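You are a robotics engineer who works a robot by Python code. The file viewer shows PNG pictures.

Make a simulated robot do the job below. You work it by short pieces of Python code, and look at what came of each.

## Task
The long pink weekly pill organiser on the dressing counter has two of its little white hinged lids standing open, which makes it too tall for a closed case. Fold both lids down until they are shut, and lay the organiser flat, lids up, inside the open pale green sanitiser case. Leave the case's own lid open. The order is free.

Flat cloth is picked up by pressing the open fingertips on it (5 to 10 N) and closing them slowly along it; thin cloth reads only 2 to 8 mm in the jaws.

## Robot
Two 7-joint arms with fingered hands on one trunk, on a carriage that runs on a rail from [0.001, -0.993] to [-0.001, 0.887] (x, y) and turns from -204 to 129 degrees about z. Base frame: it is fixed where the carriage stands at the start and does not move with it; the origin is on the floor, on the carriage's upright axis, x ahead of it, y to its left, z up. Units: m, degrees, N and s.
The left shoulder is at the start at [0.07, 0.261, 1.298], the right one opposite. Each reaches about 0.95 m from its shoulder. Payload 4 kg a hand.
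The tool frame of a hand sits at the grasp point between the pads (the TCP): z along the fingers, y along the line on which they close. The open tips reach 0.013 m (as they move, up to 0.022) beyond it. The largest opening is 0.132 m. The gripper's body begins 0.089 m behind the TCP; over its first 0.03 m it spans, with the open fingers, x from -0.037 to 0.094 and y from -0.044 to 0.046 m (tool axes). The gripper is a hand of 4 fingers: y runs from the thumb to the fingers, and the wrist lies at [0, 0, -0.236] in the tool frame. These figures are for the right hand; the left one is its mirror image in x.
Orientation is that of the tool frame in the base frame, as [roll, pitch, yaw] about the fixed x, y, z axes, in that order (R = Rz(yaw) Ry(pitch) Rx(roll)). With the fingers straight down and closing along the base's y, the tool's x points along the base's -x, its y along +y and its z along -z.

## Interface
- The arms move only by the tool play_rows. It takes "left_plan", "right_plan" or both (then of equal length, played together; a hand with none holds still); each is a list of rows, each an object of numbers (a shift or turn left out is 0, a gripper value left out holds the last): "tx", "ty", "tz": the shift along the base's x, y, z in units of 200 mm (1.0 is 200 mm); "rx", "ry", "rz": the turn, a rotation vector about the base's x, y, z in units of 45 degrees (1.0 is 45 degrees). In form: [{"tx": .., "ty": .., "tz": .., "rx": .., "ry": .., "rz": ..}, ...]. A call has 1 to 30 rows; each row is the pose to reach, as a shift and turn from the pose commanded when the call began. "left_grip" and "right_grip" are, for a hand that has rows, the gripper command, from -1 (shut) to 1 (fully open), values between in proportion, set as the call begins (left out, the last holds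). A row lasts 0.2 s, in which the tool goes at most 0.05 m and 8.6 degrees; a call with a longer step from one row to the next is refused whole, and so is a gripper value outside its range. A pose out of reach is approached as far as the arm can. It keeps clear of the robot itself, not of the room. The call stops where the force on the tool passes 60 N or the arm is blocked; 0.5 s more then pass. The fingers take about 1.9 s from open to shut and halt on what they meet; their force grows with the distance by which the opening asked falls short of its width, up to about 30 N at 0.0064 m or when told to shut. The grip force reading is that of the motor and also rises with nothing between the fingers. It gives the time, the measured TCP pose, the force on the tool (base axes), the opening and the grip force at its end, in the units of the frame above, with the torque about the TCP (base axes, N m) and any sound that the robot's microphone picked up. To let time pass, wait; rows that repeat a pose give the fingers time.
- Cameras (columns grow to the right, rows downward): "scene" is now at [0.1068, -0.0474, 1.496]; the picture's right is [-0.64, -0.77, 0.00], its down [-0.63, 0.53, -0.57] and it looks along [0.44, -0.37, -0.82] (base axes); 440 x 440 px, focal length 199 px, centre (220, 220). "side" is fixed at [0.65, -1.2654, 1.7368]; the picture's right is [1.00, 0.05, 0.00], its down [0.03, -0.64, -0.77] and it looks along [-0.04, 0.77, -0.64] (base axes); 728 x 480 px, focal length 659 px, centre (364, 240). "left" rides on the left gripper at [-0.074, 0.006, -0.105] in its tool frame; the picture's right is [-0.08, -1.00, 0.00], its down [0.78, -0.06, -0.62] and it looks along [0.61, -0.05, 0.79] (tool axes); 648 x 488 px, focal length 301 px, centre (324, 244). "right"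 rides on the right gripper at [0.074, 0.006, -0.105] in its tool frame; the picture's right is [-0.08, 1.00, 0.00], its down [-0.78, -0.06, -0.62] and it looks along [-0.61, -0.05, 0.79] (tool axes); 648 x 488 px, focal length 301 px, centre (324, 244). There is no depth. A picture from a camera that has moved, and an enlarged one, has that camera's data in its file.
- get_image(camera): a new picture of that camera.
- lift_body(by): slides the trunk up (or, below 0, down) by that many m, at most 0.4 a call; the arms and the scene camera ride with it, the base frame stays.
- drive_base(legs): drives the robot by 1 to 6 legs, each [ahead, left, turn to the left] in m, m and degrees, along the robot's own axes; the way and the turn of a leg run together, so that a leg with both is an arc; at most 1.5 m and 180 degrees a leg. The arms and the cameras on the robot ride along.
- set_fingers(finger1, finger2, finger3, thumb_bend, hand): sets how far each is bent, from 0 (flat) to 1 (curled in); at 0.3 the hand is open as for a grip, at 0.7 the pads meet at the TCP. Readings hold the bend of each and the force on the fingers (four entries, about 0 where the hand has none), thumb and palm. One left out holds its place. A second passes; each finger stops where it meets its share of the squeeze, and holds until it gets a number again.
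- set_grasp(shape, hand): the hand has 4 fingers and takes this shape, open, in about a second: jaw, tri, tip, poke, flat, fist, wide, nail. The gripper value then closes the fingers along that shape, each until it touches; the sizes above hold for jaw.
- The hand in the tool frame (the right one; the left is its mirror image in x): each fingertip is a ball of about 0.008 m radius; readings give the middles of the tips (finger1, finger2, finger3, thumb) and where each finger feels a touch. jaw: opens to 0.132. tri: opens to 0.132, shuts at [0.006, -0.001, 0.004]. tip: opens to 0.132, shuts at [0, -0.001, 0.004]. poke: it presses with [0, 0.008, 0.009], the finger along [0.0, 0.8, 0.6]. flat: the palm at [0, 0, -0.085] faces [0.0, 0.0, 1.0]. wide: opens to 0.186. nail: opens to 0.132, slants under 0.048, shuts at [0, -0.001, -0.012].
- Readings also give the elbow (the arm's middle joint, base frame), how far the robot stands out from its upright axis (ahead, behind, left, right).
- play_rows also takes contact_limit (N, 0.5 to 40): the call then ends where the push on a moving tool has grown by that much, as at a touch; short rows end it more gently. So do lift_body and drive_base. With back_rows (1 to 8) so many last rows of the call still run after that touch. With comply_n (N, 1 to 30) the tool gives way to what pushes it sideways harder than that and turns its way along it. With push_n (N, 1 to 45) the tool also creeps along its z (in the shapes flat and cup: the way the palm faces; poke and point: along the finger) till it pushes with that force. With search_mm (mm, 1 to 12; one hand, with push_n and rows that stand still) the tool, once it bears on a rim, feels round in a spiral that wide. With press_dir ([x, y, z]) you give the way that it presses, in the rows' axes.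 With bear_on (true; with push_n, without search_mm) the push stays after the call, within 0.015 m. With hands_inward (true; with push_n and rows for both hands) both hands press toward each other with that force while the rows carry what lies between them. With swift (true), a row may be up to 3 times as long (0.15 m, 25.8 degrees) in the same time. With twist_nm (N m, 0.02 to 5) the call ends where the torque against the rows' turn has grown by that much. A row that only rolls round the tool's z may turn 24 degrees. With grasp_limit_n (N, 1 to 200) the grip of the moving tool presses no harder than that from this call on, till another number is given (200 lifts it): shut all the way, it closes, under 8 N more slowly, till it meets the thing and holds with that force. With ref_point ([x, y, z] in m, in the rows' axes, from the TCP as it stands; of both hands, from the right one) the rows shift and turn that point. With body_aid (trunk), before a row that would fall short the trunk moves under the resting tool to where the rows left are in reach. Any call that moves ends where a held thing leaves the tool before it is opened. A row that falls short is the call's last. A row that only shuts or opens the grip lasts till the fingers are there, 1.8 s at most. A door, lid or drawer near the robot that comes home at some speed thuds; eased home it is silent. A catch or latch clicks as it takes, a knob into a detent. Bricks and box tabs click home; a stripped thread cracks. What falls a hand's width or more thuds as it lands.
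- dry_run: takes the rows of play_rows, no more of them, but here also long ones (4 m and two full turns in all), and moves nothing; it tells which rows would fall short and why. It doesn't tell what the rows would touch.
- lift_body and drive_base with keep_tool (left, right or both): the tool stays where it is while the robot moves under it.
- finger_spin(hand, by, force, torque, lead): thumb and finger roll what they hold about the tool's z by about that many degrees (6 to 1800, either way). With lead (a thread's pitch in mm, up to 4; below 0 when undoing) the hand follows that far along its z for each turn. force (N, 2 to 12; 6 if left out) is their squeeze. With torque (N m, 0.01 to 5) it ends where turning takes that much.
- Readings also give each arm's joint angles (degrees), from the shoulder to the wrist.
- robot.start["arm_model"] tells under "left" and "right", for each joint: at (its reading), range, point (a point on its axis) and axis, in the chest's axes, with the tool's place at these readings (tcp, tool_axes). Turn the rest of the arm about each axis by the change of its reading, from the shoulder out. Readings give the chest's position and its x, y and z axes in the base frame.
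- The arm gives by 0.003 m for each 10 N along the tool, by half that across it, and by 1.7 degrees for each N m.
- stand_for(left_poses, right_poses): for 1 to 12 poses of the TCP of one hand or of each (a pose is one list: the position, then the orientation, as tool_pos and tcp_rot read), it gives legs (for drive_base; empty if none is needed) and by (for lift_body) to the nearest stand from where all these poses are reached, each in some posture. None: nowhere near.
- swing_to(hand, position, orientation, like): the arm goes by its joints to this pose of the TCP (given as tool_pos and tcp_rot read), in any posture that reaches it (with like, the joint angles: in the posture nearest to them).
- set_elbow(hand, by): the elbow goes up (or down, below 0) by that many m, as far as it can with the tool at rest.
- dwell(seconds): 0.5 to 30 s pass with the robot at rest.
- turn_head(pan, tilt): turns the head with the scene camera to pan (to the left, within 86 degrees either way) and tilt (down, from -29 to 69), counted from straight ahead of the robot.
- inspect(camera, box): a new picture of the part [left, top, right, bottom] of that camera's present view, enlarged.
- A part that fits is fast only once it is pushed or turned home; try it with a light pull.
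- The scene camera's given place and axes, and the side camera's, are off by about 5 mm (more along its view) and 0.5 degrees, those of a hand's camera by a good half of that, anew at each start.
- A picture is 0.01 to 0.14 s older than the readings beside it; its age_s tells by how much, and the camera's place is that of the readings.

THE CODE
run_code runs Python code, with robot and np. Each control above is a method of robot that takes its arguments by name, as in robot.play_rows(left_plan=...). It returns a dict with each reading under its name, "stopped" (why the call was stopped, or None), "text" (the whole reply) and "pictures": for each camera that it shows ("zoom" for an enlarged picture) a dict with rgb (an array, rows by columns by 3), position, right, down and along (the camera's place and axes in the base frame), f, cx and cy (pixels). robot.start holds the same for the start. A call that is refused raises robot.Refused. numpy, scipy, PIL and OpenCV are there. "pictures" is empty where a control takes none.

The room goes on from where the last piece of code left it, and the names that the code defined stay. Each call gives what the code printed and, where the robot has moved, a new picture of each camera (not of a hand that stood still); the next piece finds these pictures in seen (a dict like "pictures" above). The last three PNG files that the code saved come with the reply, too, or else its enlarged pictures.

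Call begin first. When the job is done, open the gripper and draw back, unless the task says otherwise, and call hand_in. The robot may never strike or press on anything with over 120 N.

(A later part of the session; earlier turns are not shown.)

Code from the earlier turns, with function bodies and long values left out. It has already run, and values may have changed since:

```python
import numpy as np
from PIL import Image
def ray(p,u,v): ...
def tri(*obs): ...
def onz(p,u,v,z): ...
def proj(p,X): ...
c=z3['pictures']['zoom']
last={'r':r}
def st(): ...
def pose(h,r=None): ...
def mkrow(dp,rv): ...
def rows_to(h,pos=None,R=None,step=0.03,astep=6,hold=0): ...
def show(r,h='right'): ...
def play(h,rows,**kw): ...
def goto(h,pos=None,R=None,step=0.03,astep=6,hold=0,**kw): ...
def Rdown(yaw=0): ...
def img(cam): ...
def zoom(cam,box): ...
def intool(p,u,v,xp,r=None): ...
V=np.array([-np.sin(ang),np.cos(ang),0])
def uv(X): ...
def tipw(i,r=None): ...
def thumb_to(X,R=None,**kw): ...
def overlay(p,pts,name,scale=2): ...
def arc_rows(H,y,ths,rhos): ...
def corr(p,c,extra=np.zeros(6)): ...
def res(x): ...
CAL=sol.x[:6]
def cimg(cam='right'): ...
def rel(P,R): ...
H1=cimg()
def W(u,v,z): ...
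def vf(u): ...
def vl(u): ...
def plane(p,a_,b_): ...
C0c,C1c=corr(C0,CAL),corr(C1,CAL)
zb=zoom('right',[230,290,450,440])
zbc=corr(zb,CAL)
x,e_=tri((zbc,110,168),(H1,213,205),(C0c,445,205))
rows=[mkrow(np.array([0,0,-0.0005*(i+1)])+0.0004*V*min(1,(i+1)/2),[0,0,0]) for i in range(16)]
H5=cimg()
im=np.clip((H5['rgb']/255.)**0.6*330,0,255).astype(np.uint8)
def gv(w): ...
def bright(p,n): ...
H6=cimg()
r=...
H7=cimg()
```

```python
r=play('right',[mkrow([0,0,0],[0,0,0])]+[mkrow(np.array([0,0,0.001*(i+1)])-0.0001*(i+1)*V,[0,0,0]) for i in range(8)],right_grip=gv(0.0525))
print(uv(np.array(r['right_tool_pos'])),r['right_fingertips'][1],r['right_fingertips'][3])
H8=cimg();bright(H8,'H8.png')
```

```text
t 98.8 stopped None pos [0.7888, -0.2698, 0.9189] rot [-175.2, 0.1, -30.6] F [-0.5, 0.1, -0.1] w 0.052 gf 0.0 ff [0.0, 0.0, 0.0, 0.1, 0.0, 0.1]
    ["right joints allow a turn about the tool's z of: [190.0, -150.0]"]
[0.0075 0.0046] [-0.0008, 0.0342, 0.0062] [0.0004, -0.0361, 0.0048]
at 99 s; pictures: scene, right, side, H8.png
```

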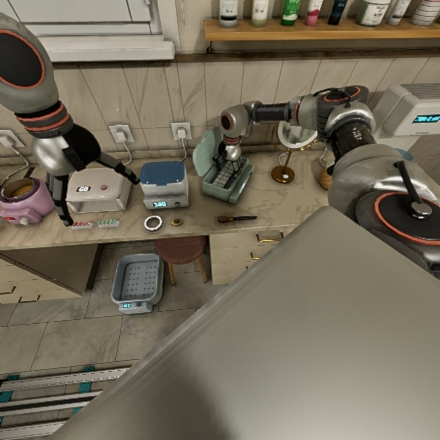

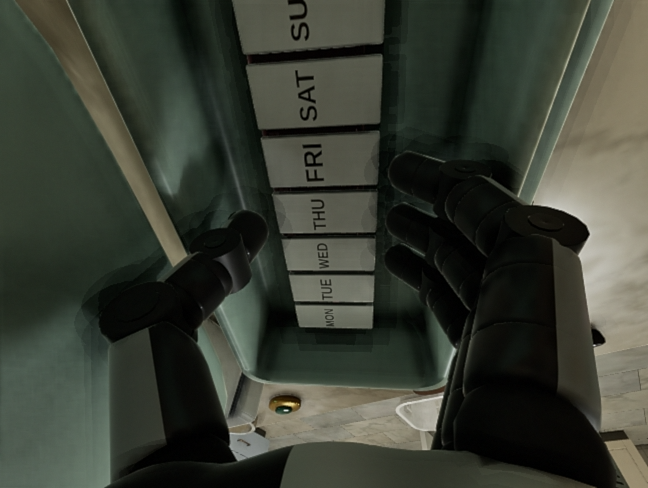

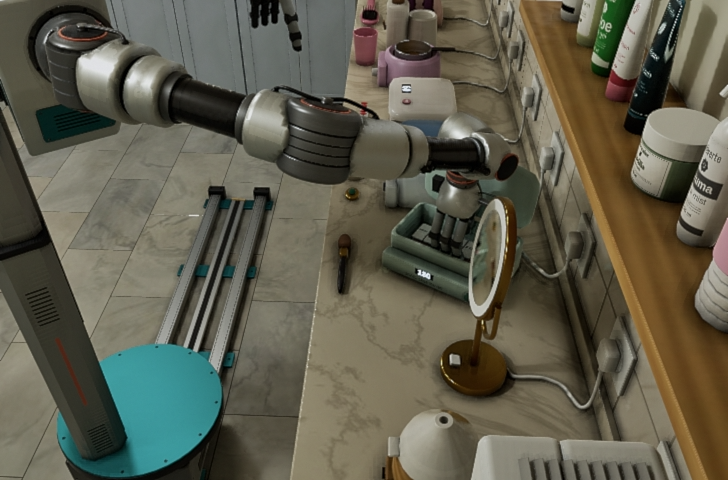

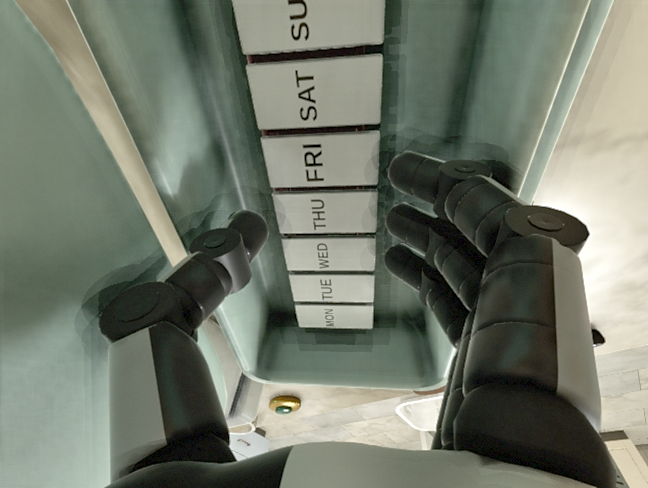

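```python
r=goto('right',np.array(r['right_tool_pos'])+np.array([0,0,0.047])-0.002*V,step=0.006,contact_limit=4)
H9=cimg();bright(H9,'H9.png')
r=goto('right',[0.70,-0.285,0.975],step=0.015,contact_limit=5)
r=goto('right',[0.58,-0.33,1.05],step=0.025)
print(r['right_joint angles'],r['right_elbow'])
```

```text
t 101.1 stopped None pos [0.786, -0.2724, 0.9647] rot [-175.2, 0.1, -30.6] F [0.6, 0.1, 0.2] w 0.0524 gf 0.0 ff [0.0, 0.1, 0.0, 0.1, 0.0, 0.1]
    ["right joints allow a turn about the tool's z of: [190.0, -150.0]"]
t 105.0 stopped None pos [0.7028, -0.2839, 0.9747] rot [-175.2, 0.0, -30.6] F [0.5, -0.2, -0.9] w 0.0524 gf 0.0 ff [0.1, 0.0, 0.0, 0.1, 0.0, 0.0]
    ["right joints allow a turn about the tool's z of: [180.0, -160.0]"]
t 107.0 stopped None pos [0.578, -0.3281, 1.048] rot [-175.2, 0.0, -30.6] F [0.2, -0.6, 0.0] w 0.0524 gf 0.0 ff [0.1, 0.1, 0.0, 0.0, 0.0, 0.1]
    ["right joints allow a turn about the tool's z of: [160.0, -170.0]"]
[96.2, 87.9, -100.3, 117.1, -92.0, 81.5, 4.2] [0.4526, -0.6521, 1.3075]
at 107 s; pictures: scene, right, side, H9.png
```

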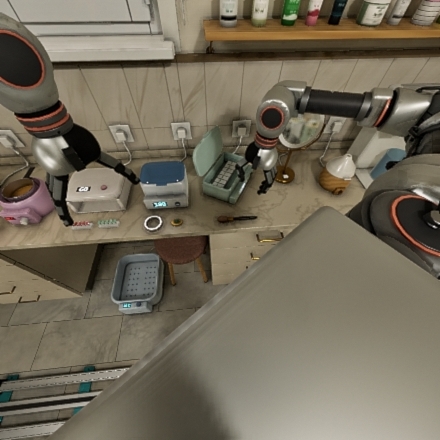

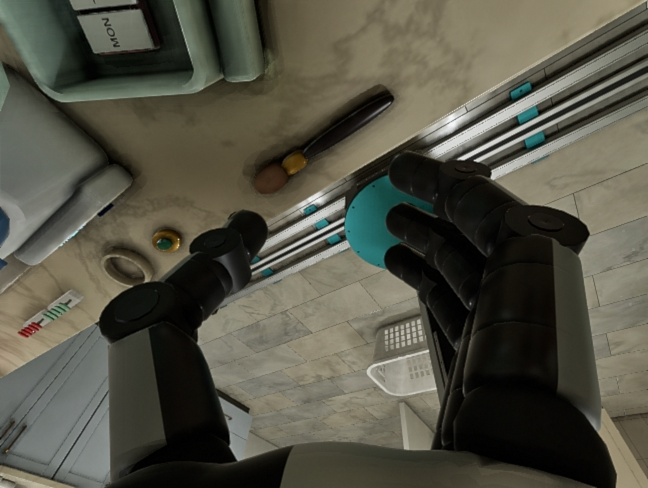

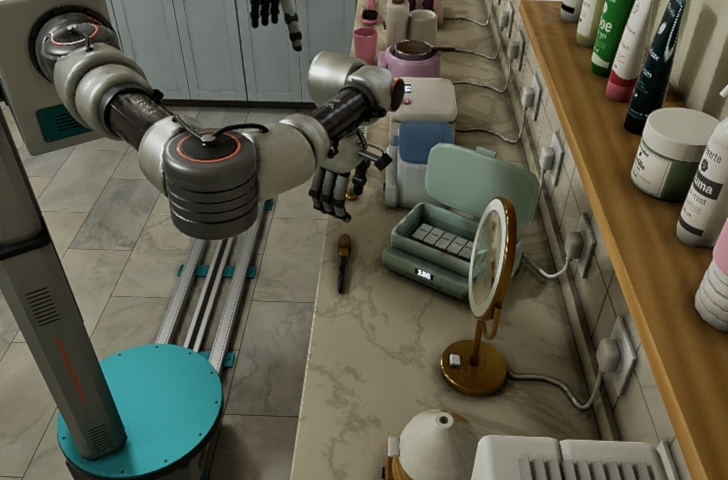

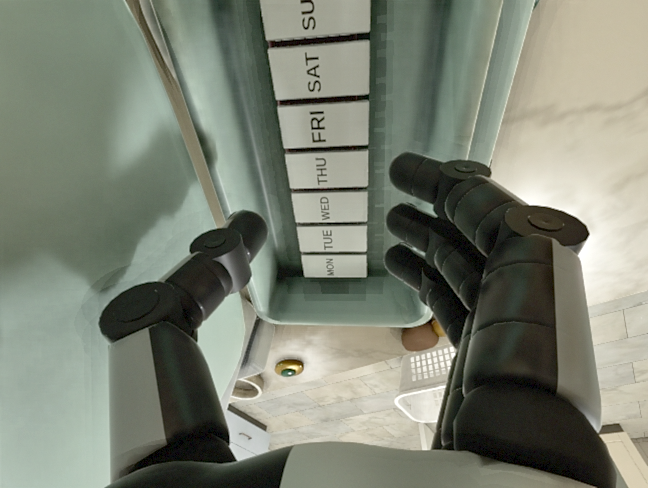

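```python
r=goto('right',[0.52,-0.36,1.12],Rdown(20),step=0.025,astep=6,right_grip=1,hold=1)
f=cimg();cc=proj(f,[0.788,-0.268,0.9]);print(cc)
F1=zoom('right',[cc[0]-100,cc[1]-75,cc[0]+100,cc[1]+75]);bright(F1,'F1.png')
F2=zoom('side',[370,130,560,320])
Image.fromarray(np.hstack([c['rgb'][:,100:620],F2['rgb'][:,100:620]])).save('F2.png')
F3=zoom('scene',[190,135,265,210]);bright(F3,'F3.png')
```

```text
t 112.1 stopped None pos [0.5201, -0.3612, 1.122] rot [-179.7, -0.1, -160.2] F [0.2, 0.0, -0.4] w 0.132 gf 0.0 ff [0.1, 0.0, 0.1, 0.0, 0.0, 0.0]
    ["right joints allow a turn about the tool's z of: [30.0, -310.0]"]
[337.3081 294.0883]
at 112 s; pictures: scene, right, side, F1.png, F2.png, F3.png
```

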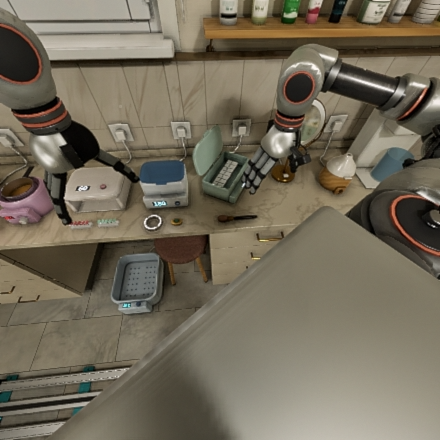

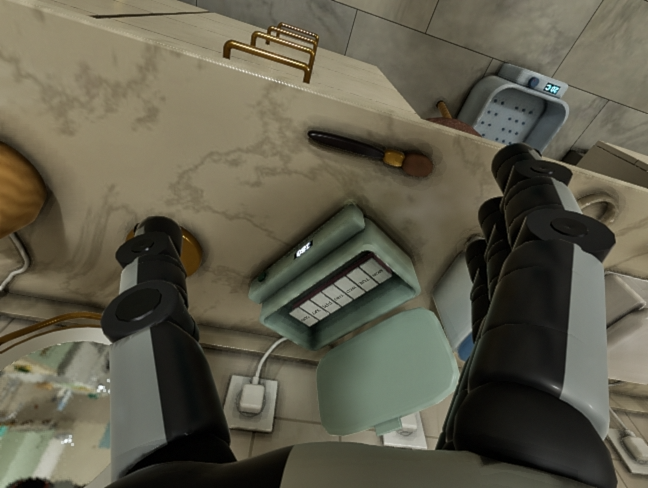

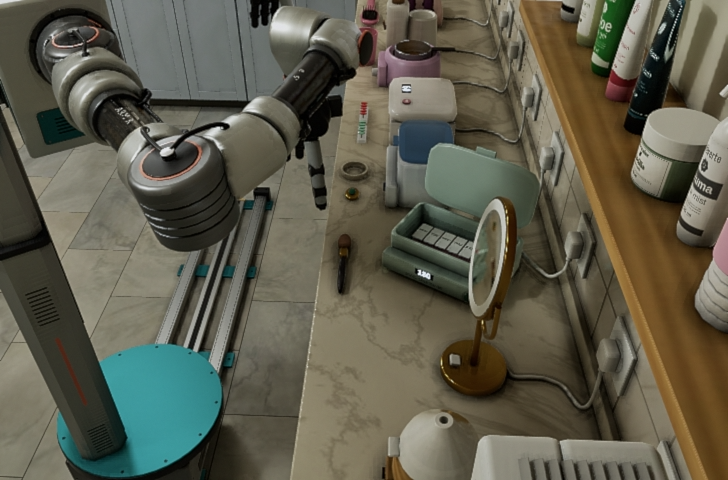

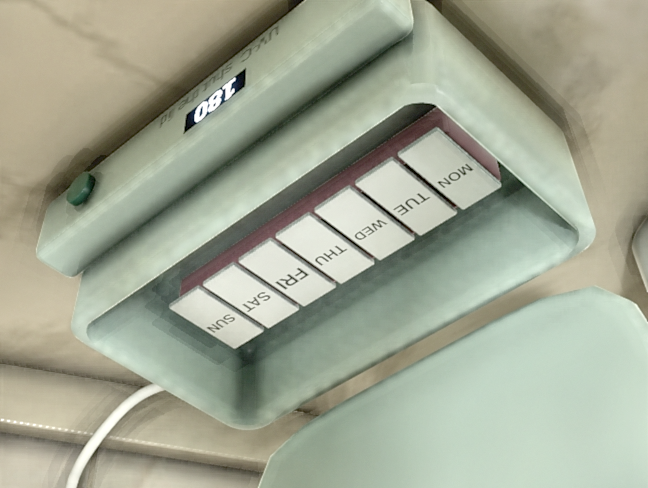

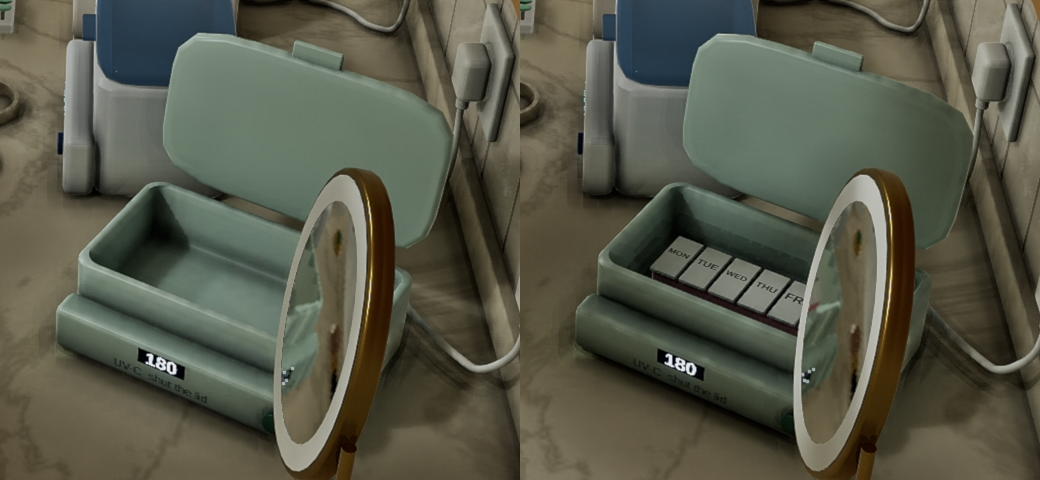

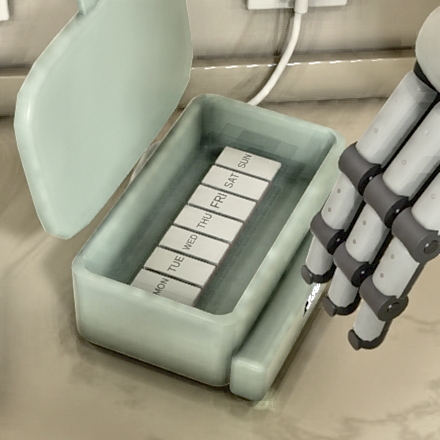

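Request:
hand_in()

```text
Handed in.
```

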